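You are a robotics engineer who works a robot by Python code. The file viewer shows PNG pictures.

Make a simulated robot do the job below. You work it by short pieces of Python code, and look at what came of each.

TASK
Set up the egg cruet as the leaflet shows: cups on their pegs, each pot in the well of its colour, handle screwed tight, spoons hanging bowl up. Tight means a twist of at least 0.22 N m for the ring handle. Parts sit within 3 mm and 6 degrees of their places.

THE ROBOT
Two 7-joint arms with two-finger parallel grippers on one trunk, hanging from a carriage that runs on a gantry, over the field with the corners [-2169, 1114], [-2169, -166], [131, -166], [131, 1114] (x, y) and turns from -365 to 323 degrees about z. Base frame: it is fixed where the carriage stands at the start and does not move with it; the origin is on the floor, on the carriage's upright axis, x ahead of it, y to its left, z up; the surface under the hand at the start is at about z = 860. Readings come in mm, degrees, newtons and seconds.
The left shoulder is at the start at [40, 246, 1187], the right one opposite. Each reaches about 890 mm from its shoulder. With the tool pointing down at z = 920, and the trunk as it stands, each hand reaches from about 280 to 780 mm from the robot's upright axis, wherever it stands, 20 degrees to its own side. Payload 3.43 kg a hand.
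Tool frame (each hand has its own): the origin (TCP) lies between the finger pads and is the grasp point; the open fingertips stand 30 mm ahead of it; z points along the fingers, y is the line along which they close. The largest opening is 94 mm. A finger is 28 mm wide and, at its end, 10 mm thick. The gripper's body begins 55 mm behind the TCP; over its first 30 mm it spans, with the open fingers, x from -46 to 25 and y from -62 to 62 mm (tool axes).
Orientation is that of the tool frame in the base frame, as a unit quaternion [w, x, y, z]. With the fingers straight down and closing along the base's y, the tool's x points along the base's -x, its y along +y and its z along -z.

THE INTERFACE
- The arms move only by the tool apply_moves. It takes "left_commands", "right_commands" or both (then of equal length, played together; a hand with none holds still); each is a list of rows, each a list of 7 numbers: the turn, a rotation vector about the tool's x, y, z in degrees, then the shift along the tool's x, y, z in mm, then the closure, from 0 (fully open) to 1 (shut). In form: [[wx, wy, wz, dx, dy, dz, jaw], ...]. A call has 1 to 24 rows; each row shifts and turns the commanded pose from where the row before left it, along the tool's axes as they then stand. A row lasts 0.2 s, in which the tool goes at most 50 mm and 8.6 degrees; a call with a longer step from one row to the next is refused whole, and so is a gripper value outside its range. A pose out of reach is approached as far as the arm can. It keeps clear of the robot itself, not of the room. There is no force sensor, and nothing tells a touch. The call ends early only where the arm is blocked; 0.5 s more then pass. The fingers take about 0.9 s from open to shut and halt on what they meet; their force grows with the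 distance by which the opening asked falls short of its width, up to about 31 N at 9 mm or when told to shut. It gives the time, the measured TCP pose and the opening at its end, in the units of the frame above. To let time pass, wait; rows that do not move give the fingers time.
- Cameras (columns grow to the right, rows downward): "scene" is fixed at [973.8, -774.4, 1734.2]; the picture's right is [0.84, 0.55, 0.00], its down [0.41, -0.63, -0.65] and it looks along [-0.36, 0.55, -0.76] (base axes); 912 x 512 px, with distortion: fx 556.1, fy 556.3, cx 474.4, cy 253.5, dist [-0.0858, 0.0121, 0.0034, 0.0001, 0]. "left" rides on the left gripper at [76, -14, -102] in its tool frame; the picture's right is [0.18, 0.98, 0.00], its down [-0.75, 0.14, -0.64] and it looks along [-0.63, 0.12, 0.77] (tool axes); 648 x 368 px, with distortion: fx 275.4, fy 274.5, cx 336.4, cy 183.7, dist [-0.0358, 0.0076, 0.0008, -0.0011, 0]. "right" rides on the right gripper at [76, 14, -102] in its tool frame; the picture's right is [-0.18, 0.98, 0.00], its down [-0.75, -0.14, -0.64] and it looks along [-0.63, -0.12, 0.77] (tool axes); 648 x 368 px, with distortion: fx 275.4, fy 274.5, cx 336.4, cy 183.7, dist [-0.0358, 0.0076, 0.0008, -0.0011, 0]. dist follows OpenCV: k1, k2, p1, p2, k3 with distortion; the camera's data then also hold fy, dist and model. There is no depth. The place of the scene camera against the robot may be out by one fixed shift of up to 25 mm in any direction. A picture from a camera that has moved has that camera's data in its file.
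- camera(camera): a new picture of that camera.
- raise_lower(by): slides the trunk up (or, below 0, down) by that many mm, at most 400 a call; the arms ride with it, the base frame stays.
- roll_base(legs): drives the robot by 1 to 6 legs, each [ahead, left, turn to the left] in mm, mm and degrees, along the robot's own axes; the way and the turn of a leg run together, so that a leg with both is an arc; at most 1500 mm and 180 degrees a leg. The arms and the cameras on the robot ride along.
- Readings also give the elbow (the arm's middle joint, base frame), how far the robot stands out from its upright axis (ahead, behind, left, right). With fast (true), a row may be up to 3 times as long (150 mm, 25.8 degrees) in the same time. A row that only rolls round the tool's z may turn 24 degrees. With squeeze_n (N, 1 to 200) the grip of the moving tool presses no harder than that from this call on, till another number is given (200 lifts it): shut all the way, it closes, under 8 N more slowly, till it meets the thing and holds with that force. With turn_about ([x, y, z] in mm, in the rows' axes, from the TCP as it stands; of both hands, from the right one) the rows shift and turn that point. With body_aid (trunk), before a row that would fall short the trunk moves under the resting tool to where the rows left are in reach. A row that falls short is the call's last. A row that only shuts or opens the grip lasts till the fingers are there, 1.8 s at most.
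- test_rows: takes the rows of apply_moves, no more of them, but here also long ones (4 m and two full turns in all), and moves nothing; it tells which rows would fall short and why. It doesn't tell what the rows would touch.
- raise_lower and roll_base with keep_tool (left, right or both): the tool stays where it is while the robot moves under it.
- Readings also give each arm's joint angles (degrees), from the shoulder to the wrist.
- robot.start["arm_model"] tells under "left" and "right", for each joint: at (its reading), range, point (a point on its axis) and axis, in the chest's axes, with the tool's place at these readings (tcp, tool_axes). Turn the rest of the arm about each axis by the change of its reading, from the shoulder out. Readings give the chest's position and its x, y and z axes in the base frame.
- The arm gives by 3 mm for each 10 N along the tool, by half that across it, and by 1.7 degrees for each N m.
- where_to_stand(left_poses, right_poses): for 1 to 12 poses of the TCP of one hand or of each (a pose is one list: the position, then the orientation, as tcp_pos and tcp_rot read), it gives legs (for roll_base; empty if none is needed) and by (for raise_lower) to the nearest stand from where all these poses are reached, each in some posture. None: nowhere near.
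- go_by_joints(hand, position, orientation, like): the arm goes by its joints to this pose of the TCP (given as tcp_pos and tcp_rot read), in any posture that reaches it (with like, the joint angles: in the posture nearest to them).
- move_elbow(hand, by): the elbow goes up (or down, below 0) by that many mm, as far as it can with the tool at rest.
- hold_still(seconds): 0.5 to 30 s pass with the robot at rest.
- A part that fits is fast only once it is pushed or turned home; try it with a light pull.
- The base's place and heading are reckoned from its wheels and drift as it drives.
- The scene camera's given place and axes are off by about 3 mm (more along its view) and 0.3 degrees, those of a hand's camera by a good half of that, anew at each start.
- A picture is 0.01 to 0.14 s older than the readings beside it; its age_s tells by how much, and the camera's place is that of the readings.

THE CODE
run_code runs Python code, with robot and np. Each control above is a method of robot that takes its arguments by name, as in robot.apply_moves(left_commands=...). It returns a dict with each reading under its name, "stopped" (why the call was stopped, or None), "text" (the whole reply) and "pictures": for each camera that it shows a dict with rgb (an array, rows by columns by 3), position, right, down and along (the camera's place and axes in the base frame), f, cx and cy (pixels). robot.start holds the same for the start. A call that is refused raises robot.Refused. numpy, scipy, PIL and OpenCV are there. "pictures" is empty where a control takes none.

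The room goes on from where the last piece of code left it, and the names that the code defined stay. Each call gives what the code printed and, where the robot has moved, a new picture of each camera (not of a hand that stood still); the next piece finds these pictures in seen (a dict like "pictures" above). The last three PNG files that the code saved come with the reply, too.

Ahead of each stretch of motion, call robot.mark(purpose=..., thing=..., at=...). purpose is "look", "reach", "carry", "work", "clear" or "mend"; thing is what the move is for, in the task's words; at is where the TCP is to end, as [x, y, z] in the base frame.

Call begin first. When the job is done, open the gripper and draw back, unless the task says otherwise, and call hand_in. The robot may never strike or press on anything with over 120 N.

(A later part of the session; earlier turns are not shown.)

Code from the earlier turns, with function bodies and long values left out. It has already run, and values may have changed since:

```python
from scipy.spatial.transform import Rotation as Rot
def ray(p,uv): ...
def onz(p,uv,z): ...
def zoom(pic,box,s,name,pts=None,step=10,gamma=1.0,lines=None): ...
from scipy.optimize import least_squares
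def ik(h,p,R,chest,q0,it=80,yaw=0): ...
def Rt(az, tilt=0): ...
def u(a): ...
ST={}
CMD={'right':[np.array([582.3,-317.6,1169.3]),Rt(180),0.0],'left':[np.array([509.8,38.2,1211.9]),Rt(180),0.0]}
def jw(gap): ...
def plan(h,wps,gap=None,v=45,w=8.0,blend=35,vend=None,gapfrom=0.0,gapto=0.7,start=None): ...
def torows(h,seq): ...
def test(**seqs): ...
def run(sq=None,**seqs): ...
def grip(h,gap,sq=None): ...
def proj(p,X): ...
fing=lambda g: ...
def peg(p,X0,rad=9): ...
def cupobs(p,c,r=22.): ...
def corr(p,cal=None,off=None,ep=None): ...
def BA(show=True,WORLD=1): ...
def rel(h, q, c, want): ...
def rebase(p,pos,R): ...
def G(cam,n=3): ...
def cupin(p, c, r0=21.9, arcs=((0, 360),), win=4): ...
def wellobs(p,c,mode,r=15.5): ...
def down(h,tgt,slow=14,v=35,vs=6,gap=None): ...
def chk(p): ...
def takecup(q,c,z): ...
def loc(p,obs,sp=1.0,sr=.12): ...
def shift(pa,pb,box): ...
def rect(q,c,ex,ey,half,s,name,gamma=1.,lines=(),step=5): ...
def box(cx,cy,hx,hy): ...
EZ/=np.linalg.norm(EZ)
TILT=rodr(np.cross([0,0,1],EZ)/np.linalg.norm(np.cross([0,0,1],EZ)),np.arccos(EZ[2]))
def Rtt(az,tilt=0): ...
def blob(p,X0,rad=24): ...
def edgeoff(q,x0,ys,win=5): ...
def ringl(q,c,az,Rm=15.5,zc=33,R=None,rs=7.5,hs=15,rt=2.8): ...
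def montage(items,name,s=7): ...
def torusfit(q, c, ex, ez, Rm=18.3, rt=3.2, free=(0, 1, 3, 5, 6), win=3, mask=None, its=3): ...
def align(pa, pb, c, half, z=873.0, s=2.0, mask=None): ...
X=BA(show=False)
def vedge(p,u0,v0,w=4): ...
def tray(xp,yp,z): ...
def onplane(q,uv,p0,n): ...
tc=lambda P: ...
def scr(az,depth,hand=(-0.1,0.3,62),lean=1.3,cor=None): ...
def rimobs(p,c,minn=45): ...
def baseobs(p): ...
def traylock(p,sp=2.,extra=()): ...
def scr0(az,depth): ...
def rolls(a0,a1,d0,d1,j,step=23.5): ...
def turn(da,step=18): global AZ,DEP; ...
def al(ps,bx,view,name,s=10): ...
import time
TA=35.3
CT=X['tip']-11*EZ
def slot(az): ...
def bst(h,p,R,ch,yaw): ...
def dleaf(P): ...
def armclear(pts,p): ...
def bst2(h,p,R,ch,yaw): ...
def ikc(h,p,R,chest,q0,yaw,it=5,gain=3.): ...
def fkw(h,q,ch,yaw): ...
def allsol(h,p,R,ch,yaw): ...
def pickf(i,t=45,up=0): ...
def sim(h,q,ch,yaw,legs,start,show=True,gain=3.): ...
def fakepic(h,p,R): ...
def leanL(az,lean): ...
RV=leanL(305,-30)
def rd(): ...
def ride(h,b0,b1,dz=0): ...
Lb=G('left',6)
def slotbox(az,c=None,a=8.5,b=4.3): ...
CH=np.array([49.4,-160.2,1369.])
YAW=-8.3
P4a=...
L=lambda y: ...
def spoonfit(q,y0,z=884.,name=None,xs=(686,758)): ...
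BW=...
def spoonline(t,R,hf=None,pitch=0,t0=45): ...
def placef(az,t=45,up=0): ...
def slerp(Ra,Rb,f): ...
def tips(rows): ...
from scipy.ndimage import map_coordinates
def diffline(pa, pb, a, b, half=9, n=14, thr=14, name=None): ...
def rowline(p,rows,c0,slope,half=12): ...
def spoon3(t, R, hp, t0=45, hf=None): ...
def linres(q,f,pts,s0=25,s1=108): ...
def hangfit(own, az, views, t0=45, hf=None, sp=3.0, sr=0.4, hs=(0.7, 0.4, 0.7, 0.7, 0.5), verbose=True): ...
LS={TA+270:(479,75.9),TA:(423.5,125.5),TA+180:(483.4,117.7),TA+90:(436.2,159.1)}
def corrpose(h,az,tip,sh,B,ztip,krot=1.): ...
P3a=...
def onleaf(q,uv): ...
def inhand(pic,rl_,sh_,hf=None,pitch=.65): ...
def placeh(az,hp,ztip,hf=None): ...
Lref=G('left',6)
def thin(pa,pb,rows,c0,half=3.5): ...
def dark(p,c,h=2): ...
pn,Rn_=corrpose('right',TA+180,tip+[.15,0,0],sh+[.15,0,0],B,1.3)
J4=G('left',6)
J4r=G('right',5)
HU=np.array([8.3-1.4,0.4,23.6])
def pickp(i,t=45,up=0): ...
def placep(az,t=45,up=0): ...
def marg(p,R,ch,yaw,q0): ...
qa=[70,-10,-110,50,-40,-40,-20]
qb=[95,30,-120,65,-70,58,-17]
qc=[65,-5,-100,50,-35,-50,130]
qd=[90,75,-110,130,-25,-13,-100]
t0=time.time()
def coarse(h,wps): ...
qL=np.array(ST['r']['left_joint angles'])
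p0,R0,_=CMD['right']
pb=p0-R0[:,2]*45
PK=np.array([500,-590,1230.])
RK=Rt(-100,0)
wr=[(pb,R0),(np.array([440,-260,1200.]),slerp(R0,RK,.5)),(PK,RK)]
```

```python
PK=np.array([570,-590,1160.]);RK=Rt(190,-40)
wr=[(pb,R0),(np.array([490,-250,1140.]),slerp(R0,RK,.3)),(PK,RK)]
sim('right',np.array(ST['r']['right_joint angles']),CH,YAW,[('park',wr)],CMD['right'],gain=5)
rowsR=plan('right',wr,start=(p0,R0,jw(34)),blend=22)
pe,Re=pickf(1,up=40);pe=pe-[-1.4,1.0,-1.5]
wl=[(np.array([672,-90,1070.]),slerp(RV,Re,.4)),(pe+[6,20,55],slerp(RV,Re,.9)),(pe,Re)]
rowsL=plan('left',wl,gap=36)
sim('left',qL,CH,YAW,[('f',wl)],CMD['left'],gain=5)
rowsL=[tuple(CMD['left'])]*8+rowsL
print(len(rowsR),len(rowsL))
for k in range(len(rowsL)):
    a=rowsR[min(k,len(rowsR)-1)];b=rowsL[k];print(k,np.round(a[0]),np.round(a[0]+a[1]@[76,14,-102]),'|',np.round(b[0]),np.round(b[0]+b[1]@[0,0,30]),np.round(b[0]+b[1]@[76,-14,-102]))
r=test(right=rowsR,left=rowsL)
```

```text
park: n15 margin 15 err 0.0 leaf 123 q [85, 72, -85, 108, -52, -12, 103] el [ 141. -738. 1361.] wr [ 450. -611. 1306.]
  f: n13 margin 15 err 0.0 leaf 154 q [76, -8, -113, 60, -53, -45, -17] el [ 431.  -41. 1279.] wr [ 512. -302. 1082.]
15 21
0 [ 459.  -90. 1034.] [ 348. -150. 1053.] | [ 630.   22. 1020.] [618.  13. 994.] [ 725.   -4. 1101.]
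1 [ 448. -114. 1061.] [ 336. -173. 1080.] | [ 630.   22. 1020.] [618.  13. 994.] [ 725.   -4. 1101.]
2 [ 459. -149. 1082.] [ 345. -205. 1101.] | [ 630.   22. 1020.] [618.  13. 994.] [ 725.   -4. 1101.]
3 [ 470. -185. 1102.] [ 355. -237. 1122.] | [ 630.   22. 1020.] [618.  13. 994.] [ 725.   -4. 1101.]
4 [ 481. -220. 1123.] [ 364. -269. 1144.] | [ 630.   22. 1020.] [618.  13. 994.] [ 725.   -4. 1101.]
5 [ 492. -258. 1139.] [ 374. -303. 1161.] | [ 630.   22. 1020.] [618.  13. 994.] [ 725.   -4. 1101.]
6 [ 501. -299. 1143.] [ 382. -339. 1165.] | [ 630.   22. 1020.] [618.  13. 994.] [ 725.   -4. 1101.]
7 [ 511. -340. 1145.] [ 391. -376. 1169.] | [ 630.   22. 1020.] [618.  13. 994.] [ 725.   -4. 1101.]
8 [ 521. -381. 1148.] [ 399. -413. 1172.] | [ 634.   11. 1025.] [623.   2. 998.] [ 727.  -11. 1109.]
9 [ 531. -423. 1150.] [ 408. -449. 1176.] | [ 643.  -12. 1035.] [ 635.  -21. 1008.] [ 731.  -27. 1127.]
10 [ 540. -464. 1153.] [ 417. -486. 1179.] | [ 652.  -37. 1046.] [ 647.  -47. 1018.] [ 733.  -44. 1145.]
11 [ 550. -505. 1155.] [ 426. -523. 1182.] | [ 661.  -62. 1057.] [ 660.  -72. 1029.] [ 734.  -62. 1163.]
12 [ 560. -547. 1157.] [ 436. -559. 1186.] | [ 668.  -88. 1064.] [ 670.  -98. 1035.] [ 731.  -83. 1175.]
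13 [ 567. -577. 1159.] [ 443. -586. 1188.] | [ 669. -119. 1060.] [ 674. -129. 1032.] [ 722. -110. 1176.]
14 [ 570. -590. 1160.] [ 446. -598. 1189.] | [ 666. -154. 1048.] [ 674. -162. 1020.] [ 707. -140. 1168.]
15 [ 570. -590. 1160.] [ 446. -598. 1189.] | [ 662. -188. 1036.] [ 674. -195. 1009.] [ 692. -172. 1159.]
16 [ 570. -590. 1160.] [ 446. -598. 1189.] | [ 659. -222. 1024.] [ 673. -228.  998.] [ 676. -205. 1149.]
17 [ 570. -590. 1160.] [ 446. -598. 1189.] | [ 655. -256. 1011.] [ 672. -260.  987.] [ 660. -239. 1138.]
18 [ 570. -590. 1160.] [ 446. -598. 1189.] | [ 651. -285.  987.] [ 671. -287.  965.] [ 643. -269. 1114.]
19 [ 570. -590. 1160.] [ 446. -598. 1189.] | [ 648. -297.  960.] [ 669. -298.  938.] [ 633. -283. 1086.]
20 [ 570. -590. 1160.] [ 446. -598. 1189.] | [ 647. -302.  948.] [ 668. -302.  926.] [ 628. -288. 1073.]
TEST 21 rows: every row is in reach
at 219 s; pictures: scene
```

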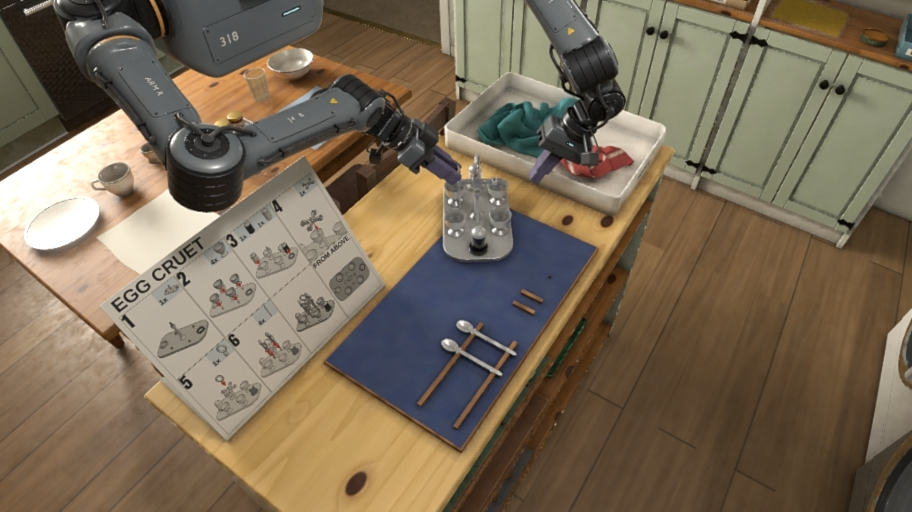

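```python
wr=[(pb,R0),(np.array([515,-240,1165.]),slerp(R0,RK,.3)),(PK,RK)]
rowsR=plan('right',wr,start=(p0,R0,jw(34)),blend=20)
print([np.round(a[0]).tolist() for a in rowsR[:4]],min(dleaf(a[0]+a[1]@[76,14,-102])[0] for a in rowsR))
r=test(right=rowsR,left=rowsL)
if 'every row' in r['text']:
    robot.mark(purpose='clear',thing='spoon',at=[float(v) for v in PK])
    grip('right',34)
    robot.mark(purpose='reach',thing='spoon',at=[float(v) for v in pickf(1)[0]])
    run(right=rowsR,left=rowsL)
    P1a=G('left',6);S8=G('scene',10)
    q=corr(P1a);E=[BW[1]+[.5+16.6*np.cos(a),11*np.sin(a),0] for a in np.linspace(0,2*np.pi,40)]
    zoom(P1a,(250,0,420,200),6,'a.png',lines=[proj(q,E)],pts=proj(q,[BW[1]+[110,1.2,1.5]]))
    zoom(S8,(435,140,525,270),8,'b.png')
```

```text
[[459.0, -90.0, 1035.0], [450.0, -114.0, 1064.0], [466.0, -145.0, 1089.0], [483.0, -177.0, 1115.0]] 87.2982742944087
TEST 21 rows: every row is in reach
right cmd [ 469.7  -82.4 1021.7] err [-0.8  0.2 -2.2] [0.03, 0.01, 0.13] gap 33.9 q [73, 11, -102, 109, -41, -53, 119] el [ 370. -488. 1263.] ch [48.7, -160.2, 1366.9] t 220.1
right cmd [ 570. -590. 1160.] err [ 1.2  0.3 -0.9] [0.03, 0.22, 0.27] gap 33.9 q [81, 72, -80, 107, -54, -12, 102] el [ 142. -736. 1353.] ch [48.5, -159.6, 1367.3] t 225.4
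left cmd [ 646.6 -301.9  947.6] err [-0.8  0.6  0.9] [0.18, -0.28, -0.42] gap 36.0 q [77, -8, -115, 60, -53, -44, -16] el [ 430.  -44. 1282.] ch [48.5, -159.6, 1367.3] t 225.4
at 225 s; pictures: scene, right, left, a.png, b.png
```

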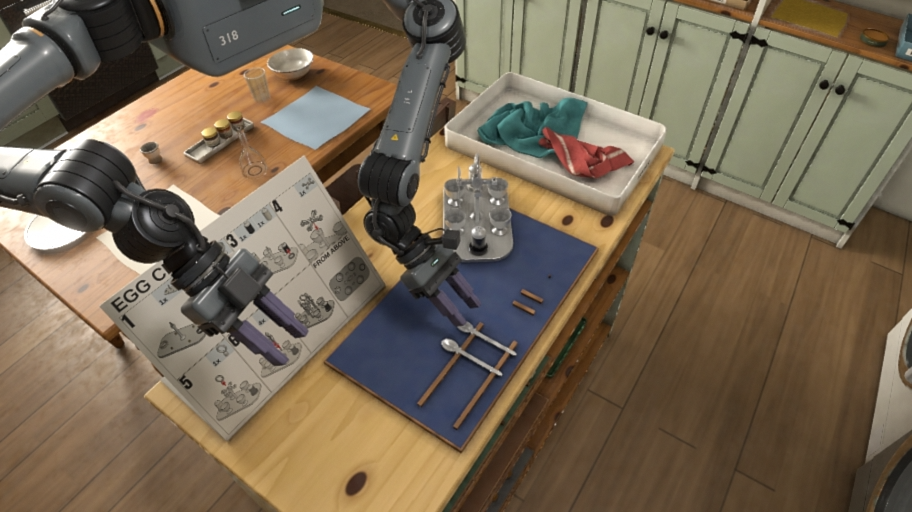

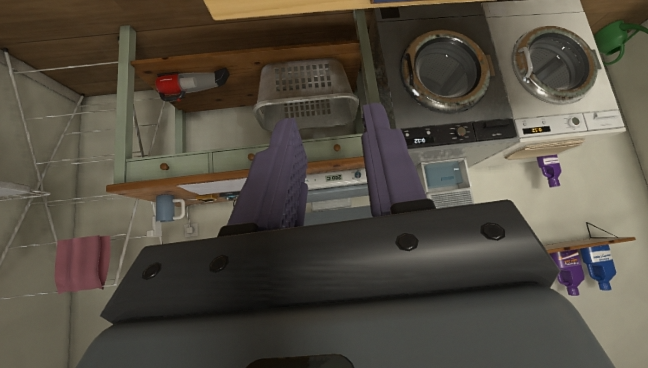

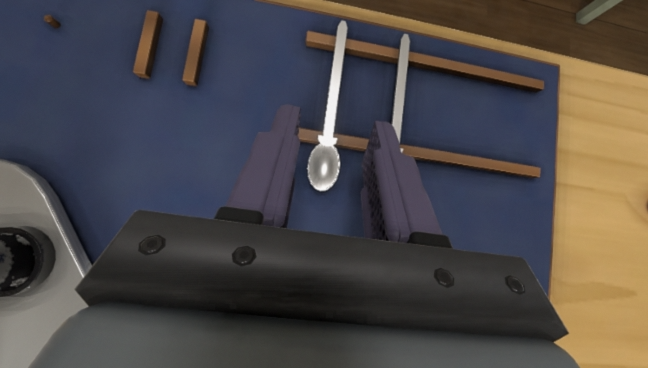

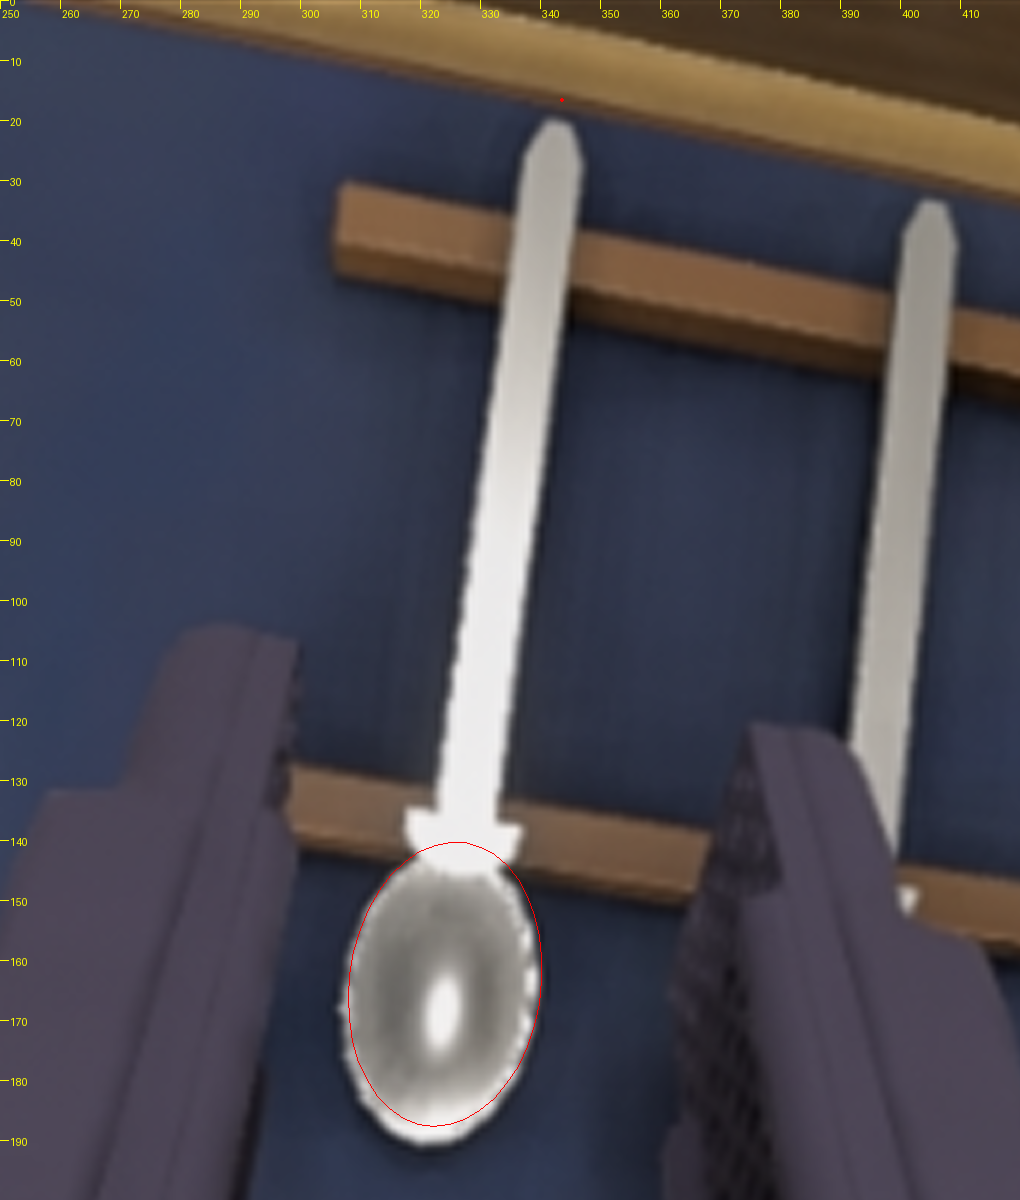

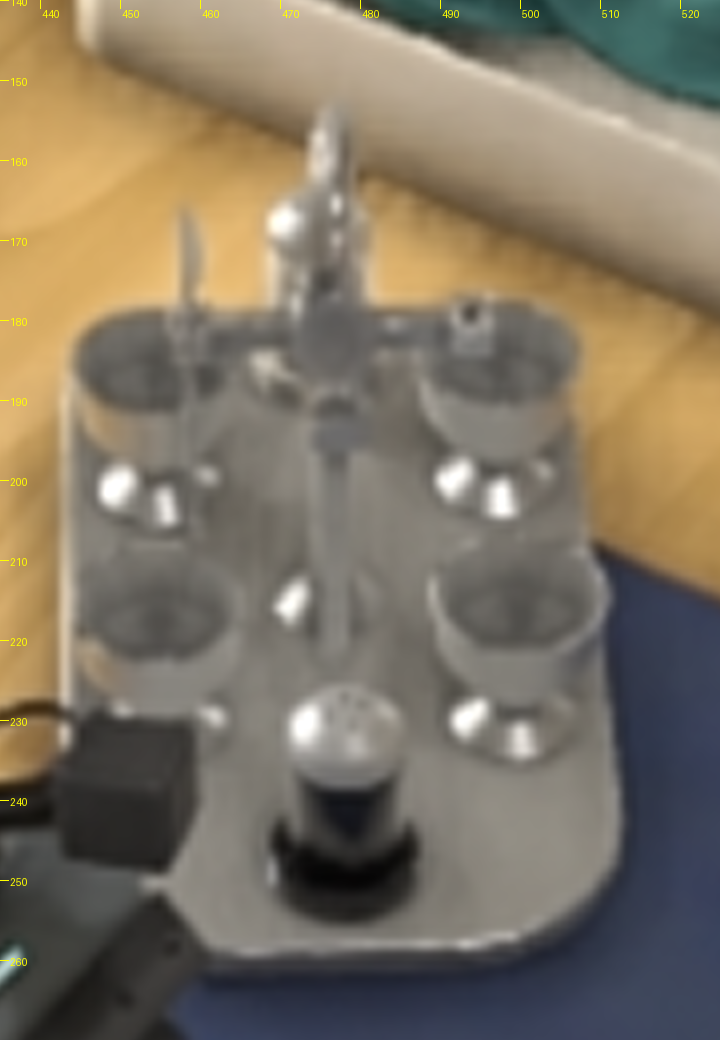

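```python
q4=corr(P4a)
RC={'farN1':onz(q4,(132.6,78.2),882)[0],'farN2':onz(q4,(132.9,86.3),882)[0],'farS1':onz(q4,(361.2,29.0),882)[0],'farS2':onz(q4,(362.8,37.8),882)[0],'tip1':onz(q4,(155.4,57.4),885)[0],'tip2':onz(q4,(208.6,45.1),885)[0]}
print({k:v.round(1).tolist() for k,v in RC.items()})
q=corr(P1a)
montage([(P1a,(128,4,215,92),None),(P1a,(515,65,565,100),None)],'a.png',s=9)
print(proj(q,[X[k] for k in ('nE','nW','sE','sW')]).round(1).tolist(),proj(q,list(RC.values())).round(1).tolist())
```

```text
{'farN1': [754.6, -275.8, 882.0], 'farN2': [747.3, -275.8, 882.0], 'farS1': [754.5, -470.1, 882.0], 'farS2': [747.2, -470.2, 882.0], 'tip1': [766.2, -300.8, 885.0], 'tip2': [766.2, -348.7, 885.0]}
[[152.7, 5.4], [138.7, 68.5], [200.5, 14.2], [187.9, 76.3]] [[308.2, 26.7], [306.7, 35.9], [545.0, 79.1], [544.7, 87.5], [344.7, 16.6], [407.3, 30.5]]
at 225 s; pictures: a.png
```

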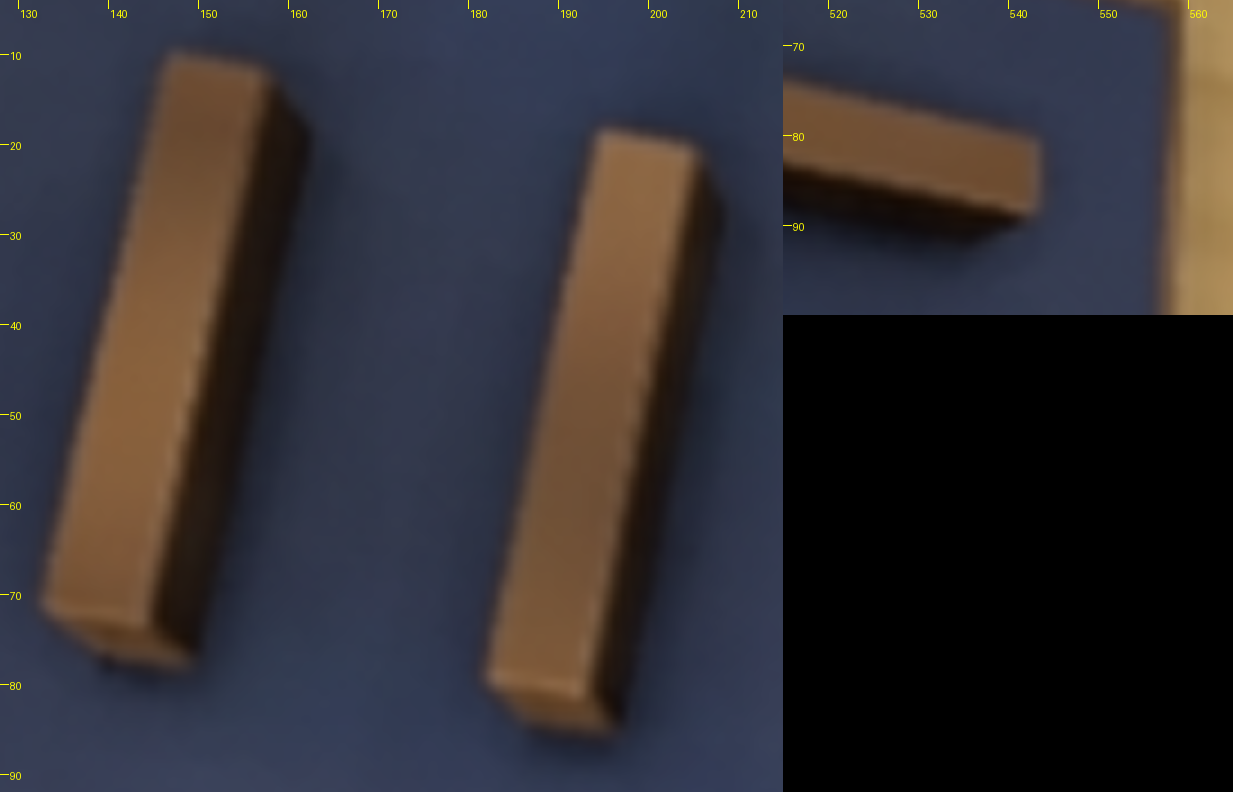

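```python
ob=[(X['nE'],(152.2,10.7)),(X['nW'],(138.5,72.4)),(X['sE'],(199.8,19.2)),(X['sW'],(187.4,80.2)),(RC['farN1'],(306.9,30.2)),(RC['farN2'],(305.6,39.3)),(RC['farS1'],(543.6,80.4)),(RC['farS2'],(543.4,88.6)),(RC['tip1'],(342.9,19.9)),(RC['tip2'],(405.4,33.3)),(np.array([677.6,-301.2,885]),(327.4,136.1))]
q=loc(P1a,ob,sp=2.5,sr=.4)
t,R=q['tcp'];OFFL=t-CMD['left'][0];DL=R@CMD['left'][1].T
print('true-cmd',OFFL.round(2).tolist(),np.degrees(Rot.from_matrix(DL).as_rotvec()).round(2).tolist())
print(spoonfit(q,BW[1][1]))
# finger inner tip corners in the calibrated tool frame
for uv in [(299.7,106.7),(375.3,120.3)]:
    d=ray(q,uv)[0];o=R.T@(q['position']-t);dd=R.T@d;print((o+dd*(30-o[2])/dd[2]).round(1))
q3=corr(P3a);t3,R3_=q3['tcp']
for uv in [(293.7,116.7),(362,105.2)]:
    d=ray(q3,uv)[0];o=R3_.T@(q3['position']-t3);dd=R3_.T@d;print('right',(o+dd*(30-o[2])/dd[2]).round(1))
```

```text
loc off [0.31, -0.56, -0.26, 1.13, -0.63, 0.39] res [0.3, -0.3, 0.0, 0.5, 0.0, -0.5, -0.0, 0.0, -0.2, 0.0, -0.4, 0.0, -0.1, -0.1, 0.0, 0.2, 0.1, 0.0, 0.0, -0.1, 0.2, 0.1]
true-cmd [-0.33, 0.21, 0.39] [0.31, -0.56, -0.28]
{'y': np.float64(-301.11), 'yaw': np.float64(0.14), 'stem': np.float64(7.4), 'x0': np.float64(639.8), 'x1': np.float64(766.0), 'w': np.float64(21.25), 'yb': np.float64(-301.35)}
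[ 12.4 -19.3  30. ]
[12.3 20.  30. ]
right [ 12.9 -18.2  30. ]
right [12.6 18.1 30. ]
at 225 s; pictures: none, as the robot has not moved
```

```python
HL=np.array([-8.6,0.35,23.6]);BW[1]=np.array([656,-301.2,883.5])
Rg=Rt(0.2,45);tgt=BW[1]-Rg@HL-OFFL+[0,0,.2];Rc_=DL.T@Rg;print(tgt)
robot.mark(purpose='reach',thing='spoon',at=[float(v) for v in tgt])
rows=down('left',tgt,gap=33);n=len(rows);R0=CMD['left'][1]
rows=[(p,slerp(R0,Rc_,min(1,(k+1)/2)),j) for k,(p,R,j) in enumerate(rows)]
run(left=rows)
P1b=G('left',6)
q=corr(P1b,off=P1a['off']);E=[BW[1]+[.5+16.6*np.cos(a),11*np.sin(a),0] for a in np.linspace(0,2*np.pi,40)]
zoom(P1b,(260,60,410,210),6,'a.png',lines=[proj(q,E)],gamma=.75)
S1b=G('scene',8);zoom(S1b,(430,295,500,360),12,'b.png',gamma=.8,step=5)
```

```text
[ 645.7 -301.1  906.1]
left cmd [ 645.7 -301.1  906.1] err [-1.  -0.2  0. ] [0.01, 0.02, -0.35] gap 32.9 q [73, -10, -118, 54, -47, -43, -19] el [ 416.  -52. 1257.] ch [48.5, -159.7, 1367.3] t 227.3
at 227 s; pictures: scene, left, a.png, b.png
```

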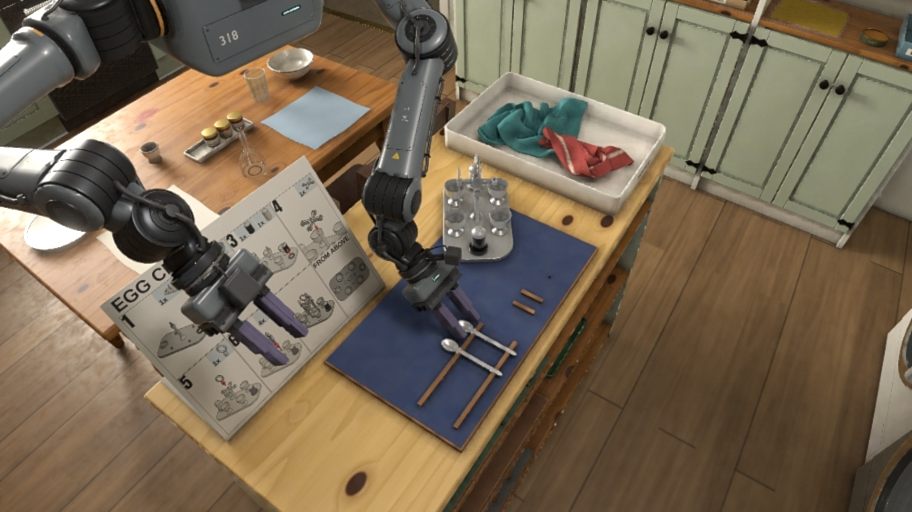

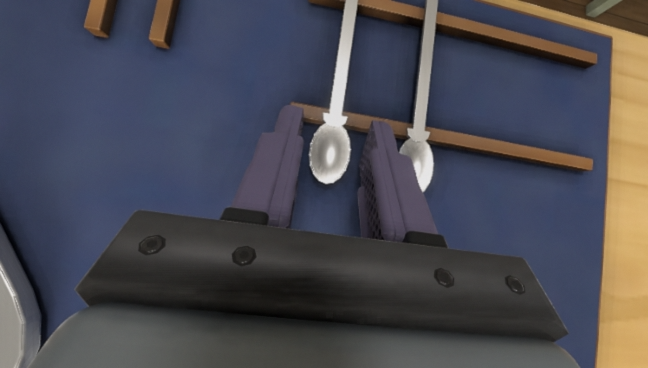

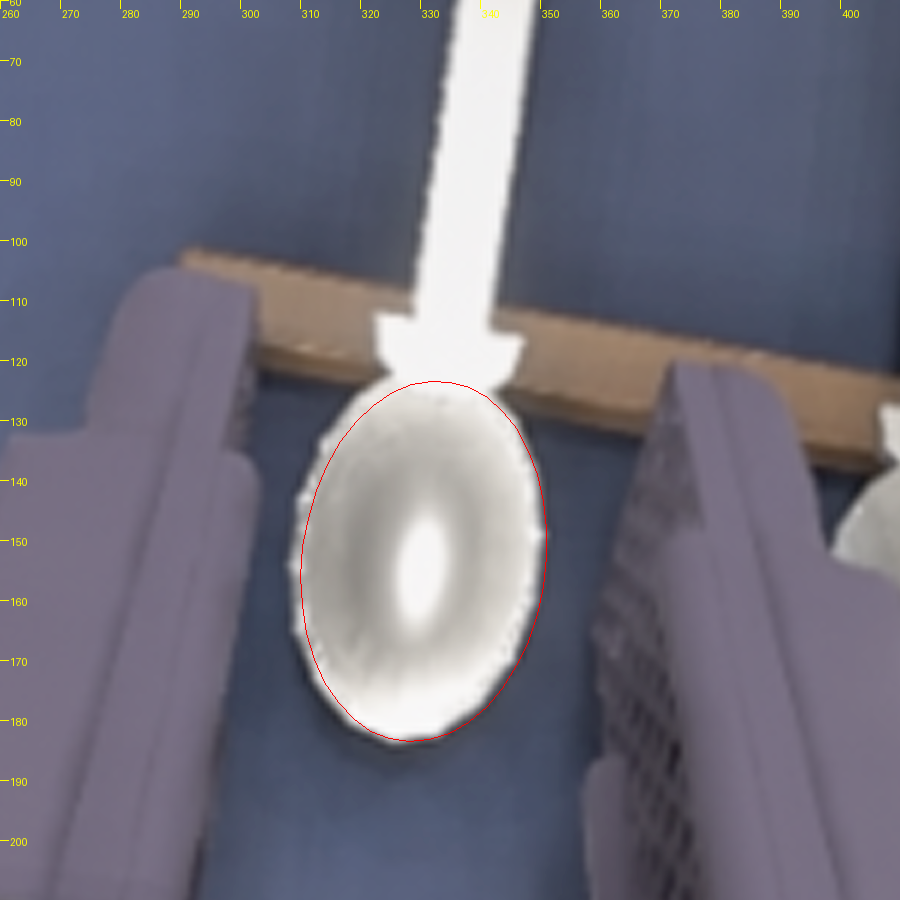

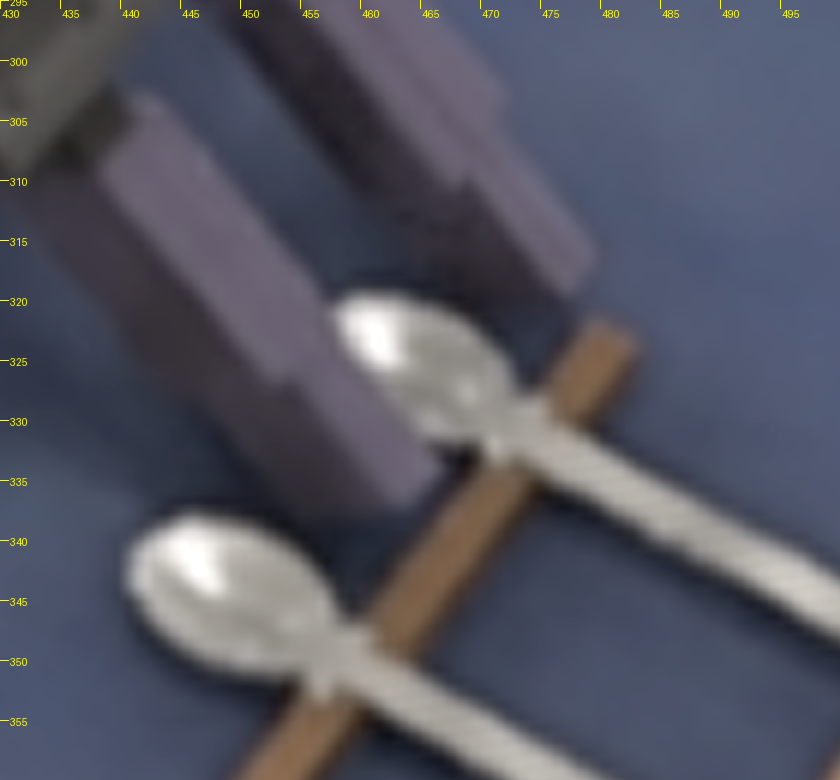

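```python
grip('left',0,sq=7)
P1c=G('left',6)
rl1=rowline(P1c,[24,36,49,64,79,94],351,-.14);print(np.round(rl1,1).tolist())
s_=shift(P1b,P1c,(321,108,349,128));print(s_)
SH1=np.array([335.2,114.1])+s_[:2]
hp1=inhand(P1c,rl1,SH1,hf=HL,pitch=.3);print(hp1.round(2).tolist())
pe,Re=placeh(TA,hp1,7,hf=HL);pe=pe-np.array([-1.4,1.0,0]);p0,R0,_=CMD['left']
wps=[(p0+[0,0,45],R0),(np.array([650,-190,1070.]),slerp(R0,Re,.4)),(pe+[42,-18,22],slerp(R0,Re,.92)),(pe,Re)]
rows=plan('left',wps,vend=.25,blend=25);tips(rows)
sim('left',np.array(ST['r']['left_joint angles']),CH,YAW,[('35',wps)],CMD['left'],gain=5)
r=test(left=rows)
zoom(P1c,(260,0,410,210),5,'a.png',gamma=.75)
```

```text
left cmd [ 645.7 -301.1  906.1] err [-1.1 -0.2 -0.1] [-0.1, 0.02, -0.4] gap 20.9 q [73, -10, -118, 54, -47, -43, -19] el [ 416.  -52. 1257.] ch [48.5, -159.7, 1367.3] t 228.6
[[347.4, 24.0, 12.4], [345.9, 36.0, 12.7], [344.0, 49.0, 12.8], [342.1, 64.0, 12.7], [340.3, 79.0, 12.6], [338.0, 94.0, 13.1]]
[0.58, -0.17, 0.99]
[0.69, -0.09, 0.74, 0.3, -0.66]
   tcp [ 646. -301.  926.] tip [ 766. -301.  902.] cam [ 629. -301. 1052.]
   tcp [ 646. -288.  964.] tip [ 765. -286.  932.] cam [ 638. -285. 1091.]
   tcp [ 647. -265.  990.] tip [ 761. -260.  943.] cam [ 654. -256. 1117.]
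   tcp [ 648. -241. 1015.] tip [ 754. -234.  954.] cam [ 671. -227. 1140.]
   tcp [ 649. -218. 1040.] tip [ 747. -210.  966.] cam [ 686. -197. 1160.]
   tcp [ 649. -194. 1064.] tip [ 736. -186.  978.] cam [ 700. -166. 1177.]
   tcp [ 644. -169. 1079.] tip [ 720. -161.  982.] cam [ 708. -134. 1184.]
   tcp [ 638. -143. 1091.] tip [ 700. -137.  985.] cam [ 713. -101. 1185.]
   tcp [ 631. -117. 1102.] tip [ 679. -113.  989.] cam [ 715.  -69. 1184.]
   tcp [ 624.  -91. 1113.] tip [658. -91. 995.] cam [ 716.  -36. 1182.]
   tcp [ 618.  -65. 1125.] tip [ 636.  -69. 1003.] cam [ 715.   -4. 1179.]
   tcp [ 609.  -40. 1134.] tip [ 614.  -49. 1011.] cam [ 710.   26. 1174.]
   tcp [ 593.  -24. 1131.] tip [ 586.  -36. 1009.] cam [ 695.   47. 1159.]
   tcp [ 575.  -16. 1122.] tip [ 562.  -31. 1000.] cam [ 677.   56. 1144.]
   tcp [ 567.  -12. 1117.] tip [551. -28. 997.] cam [ 669.   61. 1137.]
  35: n15 margin 0 err 1.0 leaf 144 q [102, 33, -123, 71, -77, 62, -14] el [ 440.  195. 1416.] wr [ 673.   68. 1253.]
TEST 15 rows: every row is in reach
at 229 s; pictures: scene, left, a.png
```

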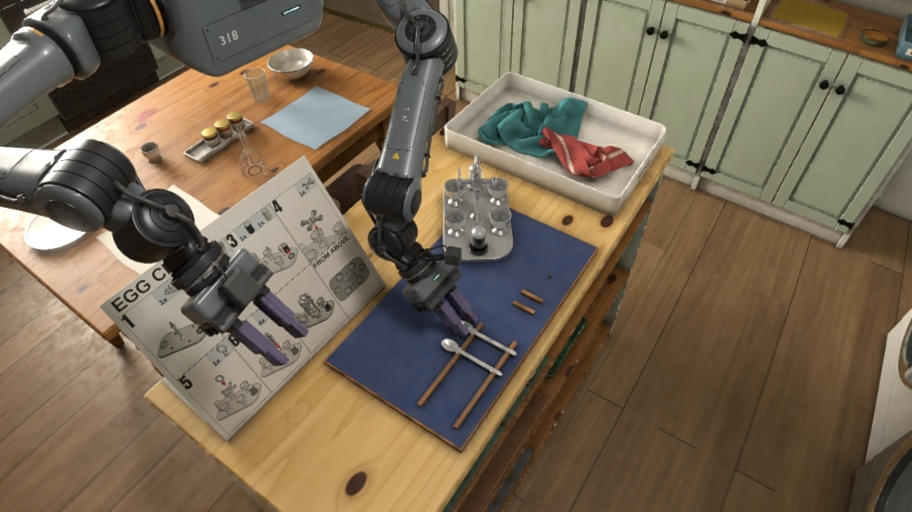

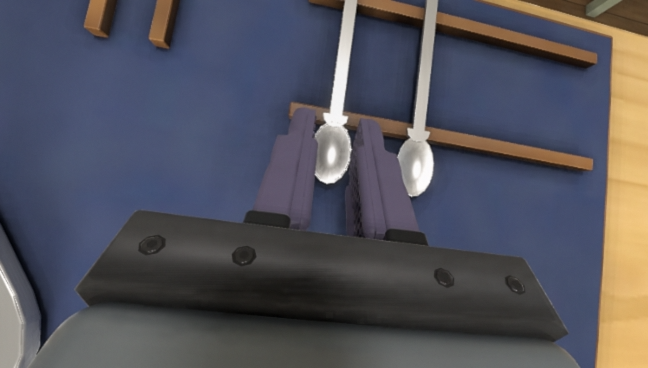

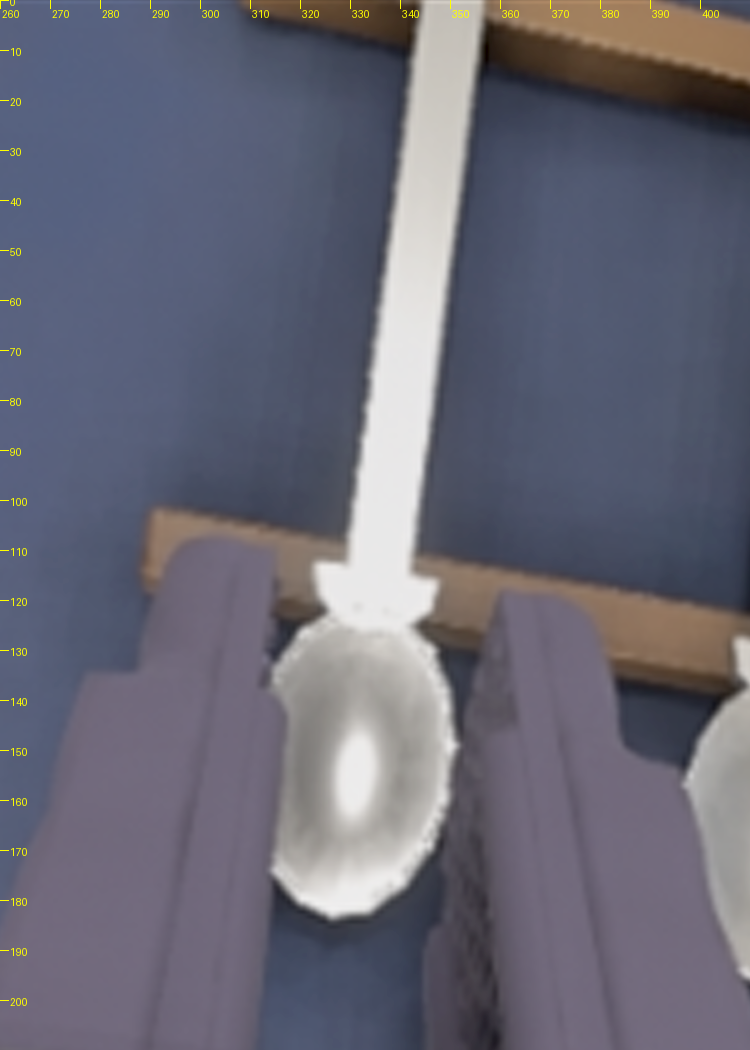

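```python
robot.mark(purpose='carry',thing='spoon',at=[float(v) for v in placef(TA)[0]])
Sref=G('scene',12)
run(sq=10,left=rows)
K1=G('left',6);K1s=G('scene',12)
q=corr(K1);f=spoon3(*q['tcp'],hp1,45,HL);SL=f(np.array([21.6,110.]))
RCc=CT+EZ*44
zoom(K1,(260,0,420,130),7,'a.png',pts=proj(q,SL),lines=[proj(q,slotbox(TA+90*k)) for k in range(4)],gamma=.75)
q=corr(K1s);zoom(K1s,(470,125,520,195),15,'b.png',pts=proj(q,SL),step=5)
```

```text
left cmd [ 566.8  -12.4 1117.5] err [-0.5  0.1 -1.6] [-0.06, -0.21, -0.12] gap 20.8 q [104, 32, -126, 73, -72, 63, -11] el [ 436.  195. 1422.] ch [48.9, -161.8, 1370.0] t 232.0
at 232 s; pictures: scene, left, a.png, b.png
```

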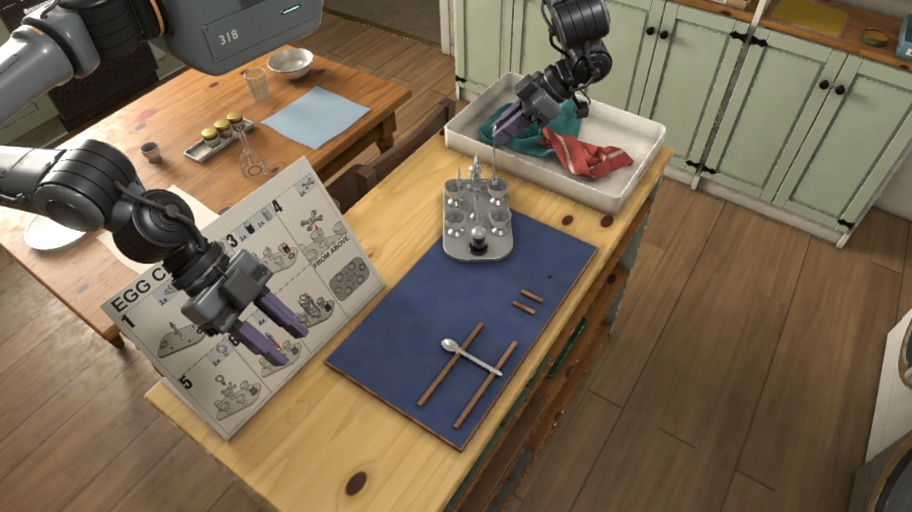

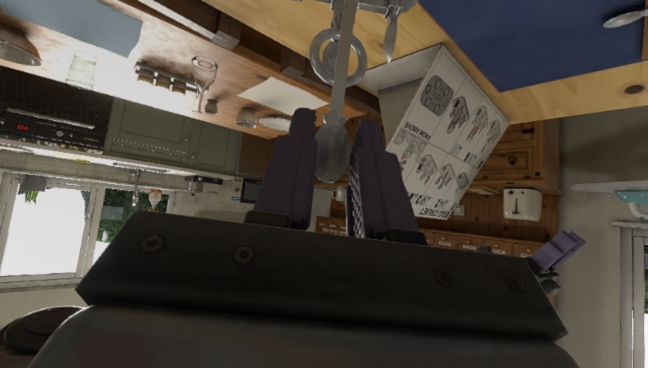

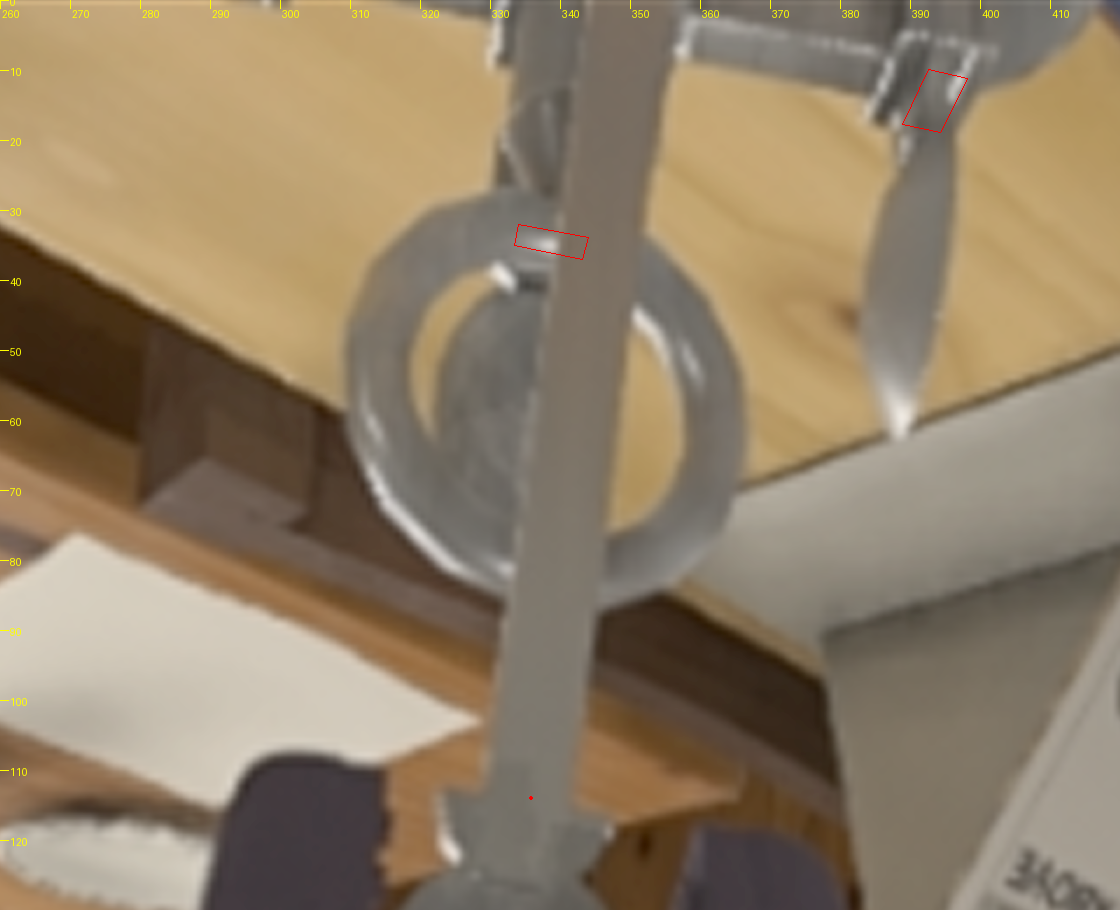

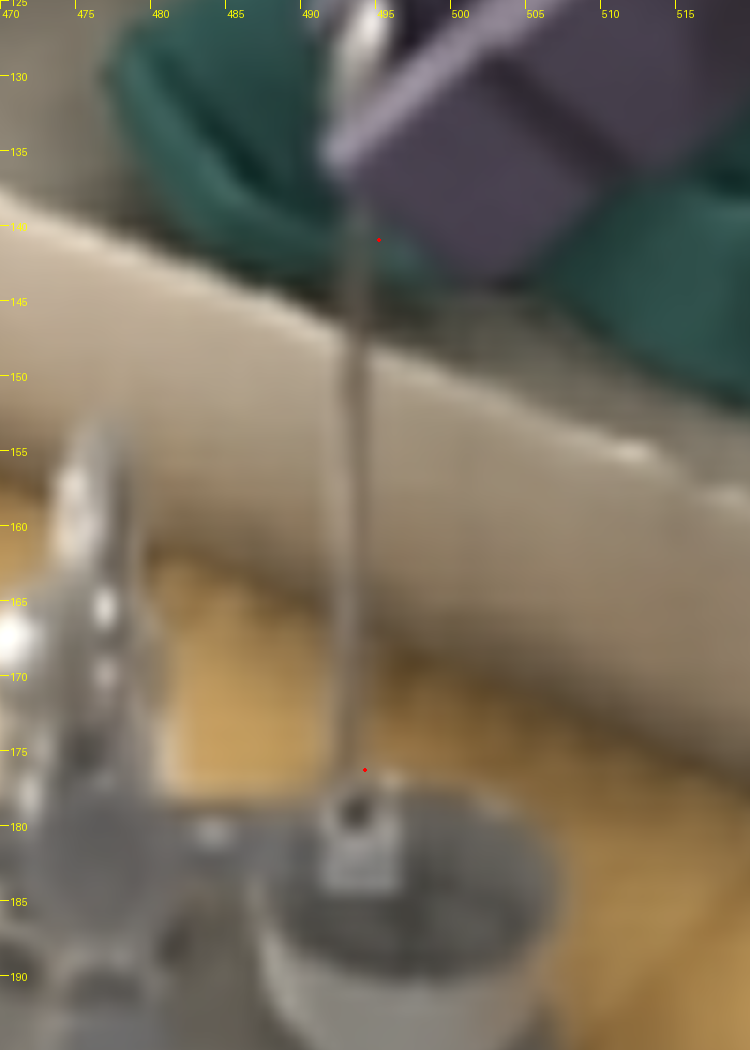

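```python
from scipy.spatial import cKDTree
def ringdist(q,C,az,Rm,pts):
    # distance (mm) of each pixel's ray from the ring's centre line
    a=np.linspace(0,2*np.pi,360);P=C+Rm*(np.cos(a)[:,None]*(TILT@u(az))+np.sin(a)[:,None]*EZ)-q['position'];d=ray(q,np.array(pts,float))
    return np.sqrt(np.maximum(((P**2).sum(1)[None]-(d@P.T)**2).min(1),0))
def ringedges(p,c,r0,r1,angs):
    g=p['rgb'].astype(float);out=[]
    for a in np.radians(angs):
        s=np.arange(r0,r1,.1);P=np.array(c)+s[:,None]*[np.cos(a),np.sin(a)]
        v=np.array([map_coordinates(g[...,k],[P[:,1],P[:,0]],order=3) for k in range(3)]);d=np.linalg.norm(np.gradient(v,axis=1),axis=0);out.append(P[np.argmax(d)])
    return np.array(out)
eo=ringedges(Lb,(505,152.3),28.5,36.5,[-120,-90,-60,-30,0,20,40,60,90,120,150,180]);ei=ringedges(Lb,(504,152.6),19.5,26,[-150,-120,-90,-60,-30,0,20,120,150,180])
qb_=loc(Lb,[(slot(a),np.array(v)+[.19,-.11]) for a,v in LS.items()],sp=2.5,sr=.4)
s=least_squares(lambda x:np.r_[ringdist(qb_,CT+EZ*x[0]+TILT@u(TA+90)*x[4],x[3],x[1],np.r_[eo,ei])-x[2],(x[3]-120)/15,x[4]/2],[40,17.5,3.5,120,0],loss='soft_l1',f_scale=.3);print(s.x.round(2).tolist(),s.fun.round(1).tolist());RG=s.x
ko=ringedges(K1,(338,57.5),26,33,[-150,-125,-45,-20,0,20,45,110,130,160,180]);ki=ringedges(K1,(338,57.5),17,22.5,[-170,-150,-20,0,30,55,175])
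zoom(K1,(300,15,410,100),10,'a.png',pts=np.r_[ko,ki]);zoom(Lb,(465,110,545,190),10,'b.png',pts=np.r_[eo,ei])
tk=thin(Sref,K1s,range(149,177,2),493.3);print(np.round(tk,2).tolist(),dark(Sref,(493.8,179)))
zoom(K1,(375,0,410,30),25,'c.png',step=5)
```

```text
loc off [-0.13, -0.31, 0.04, -0.0, -0.26, 0.71] res [0.4, -0.2, -0.2, 0.3, -0.4, 0.2, 0.2, -0.4]
[42.28, 18.09, 3.31, 116.38, -0.38] [0.2, -0.6, -0.0, 0.5, 0.1, -1.1, 2.8, -0.4, -0.1, 0.3, 0.0, -0.2, -0.5, -0.2, 0.7, 0.1, -0.1, 0.0, -0.2, 1.7, -0.3, 0.2, -0.2, -0.2]
[[494.0, 149.0, 94.91], [493.9, 151.0, 73.65], [494.06, 153.0, 57.07], [494.24, 155.0, 44.87], [494.47, 157.0, 35.98], [492.22, 159.0, 27.13], [492.41, 161.0, 29.06], [492.6, 163.0, 34.67], [492.93, 165.0, 60.14], [493.1, 167.0, 48.53], [494.11, 169.0, 28.21], [494.17, 171.0, 29.31], [493.42, 173.0, 36.19], [493.41, 175.0, 40.57]] [493.8 179. ]
at 232 s; pictures: a.png, b.png, c.png
```

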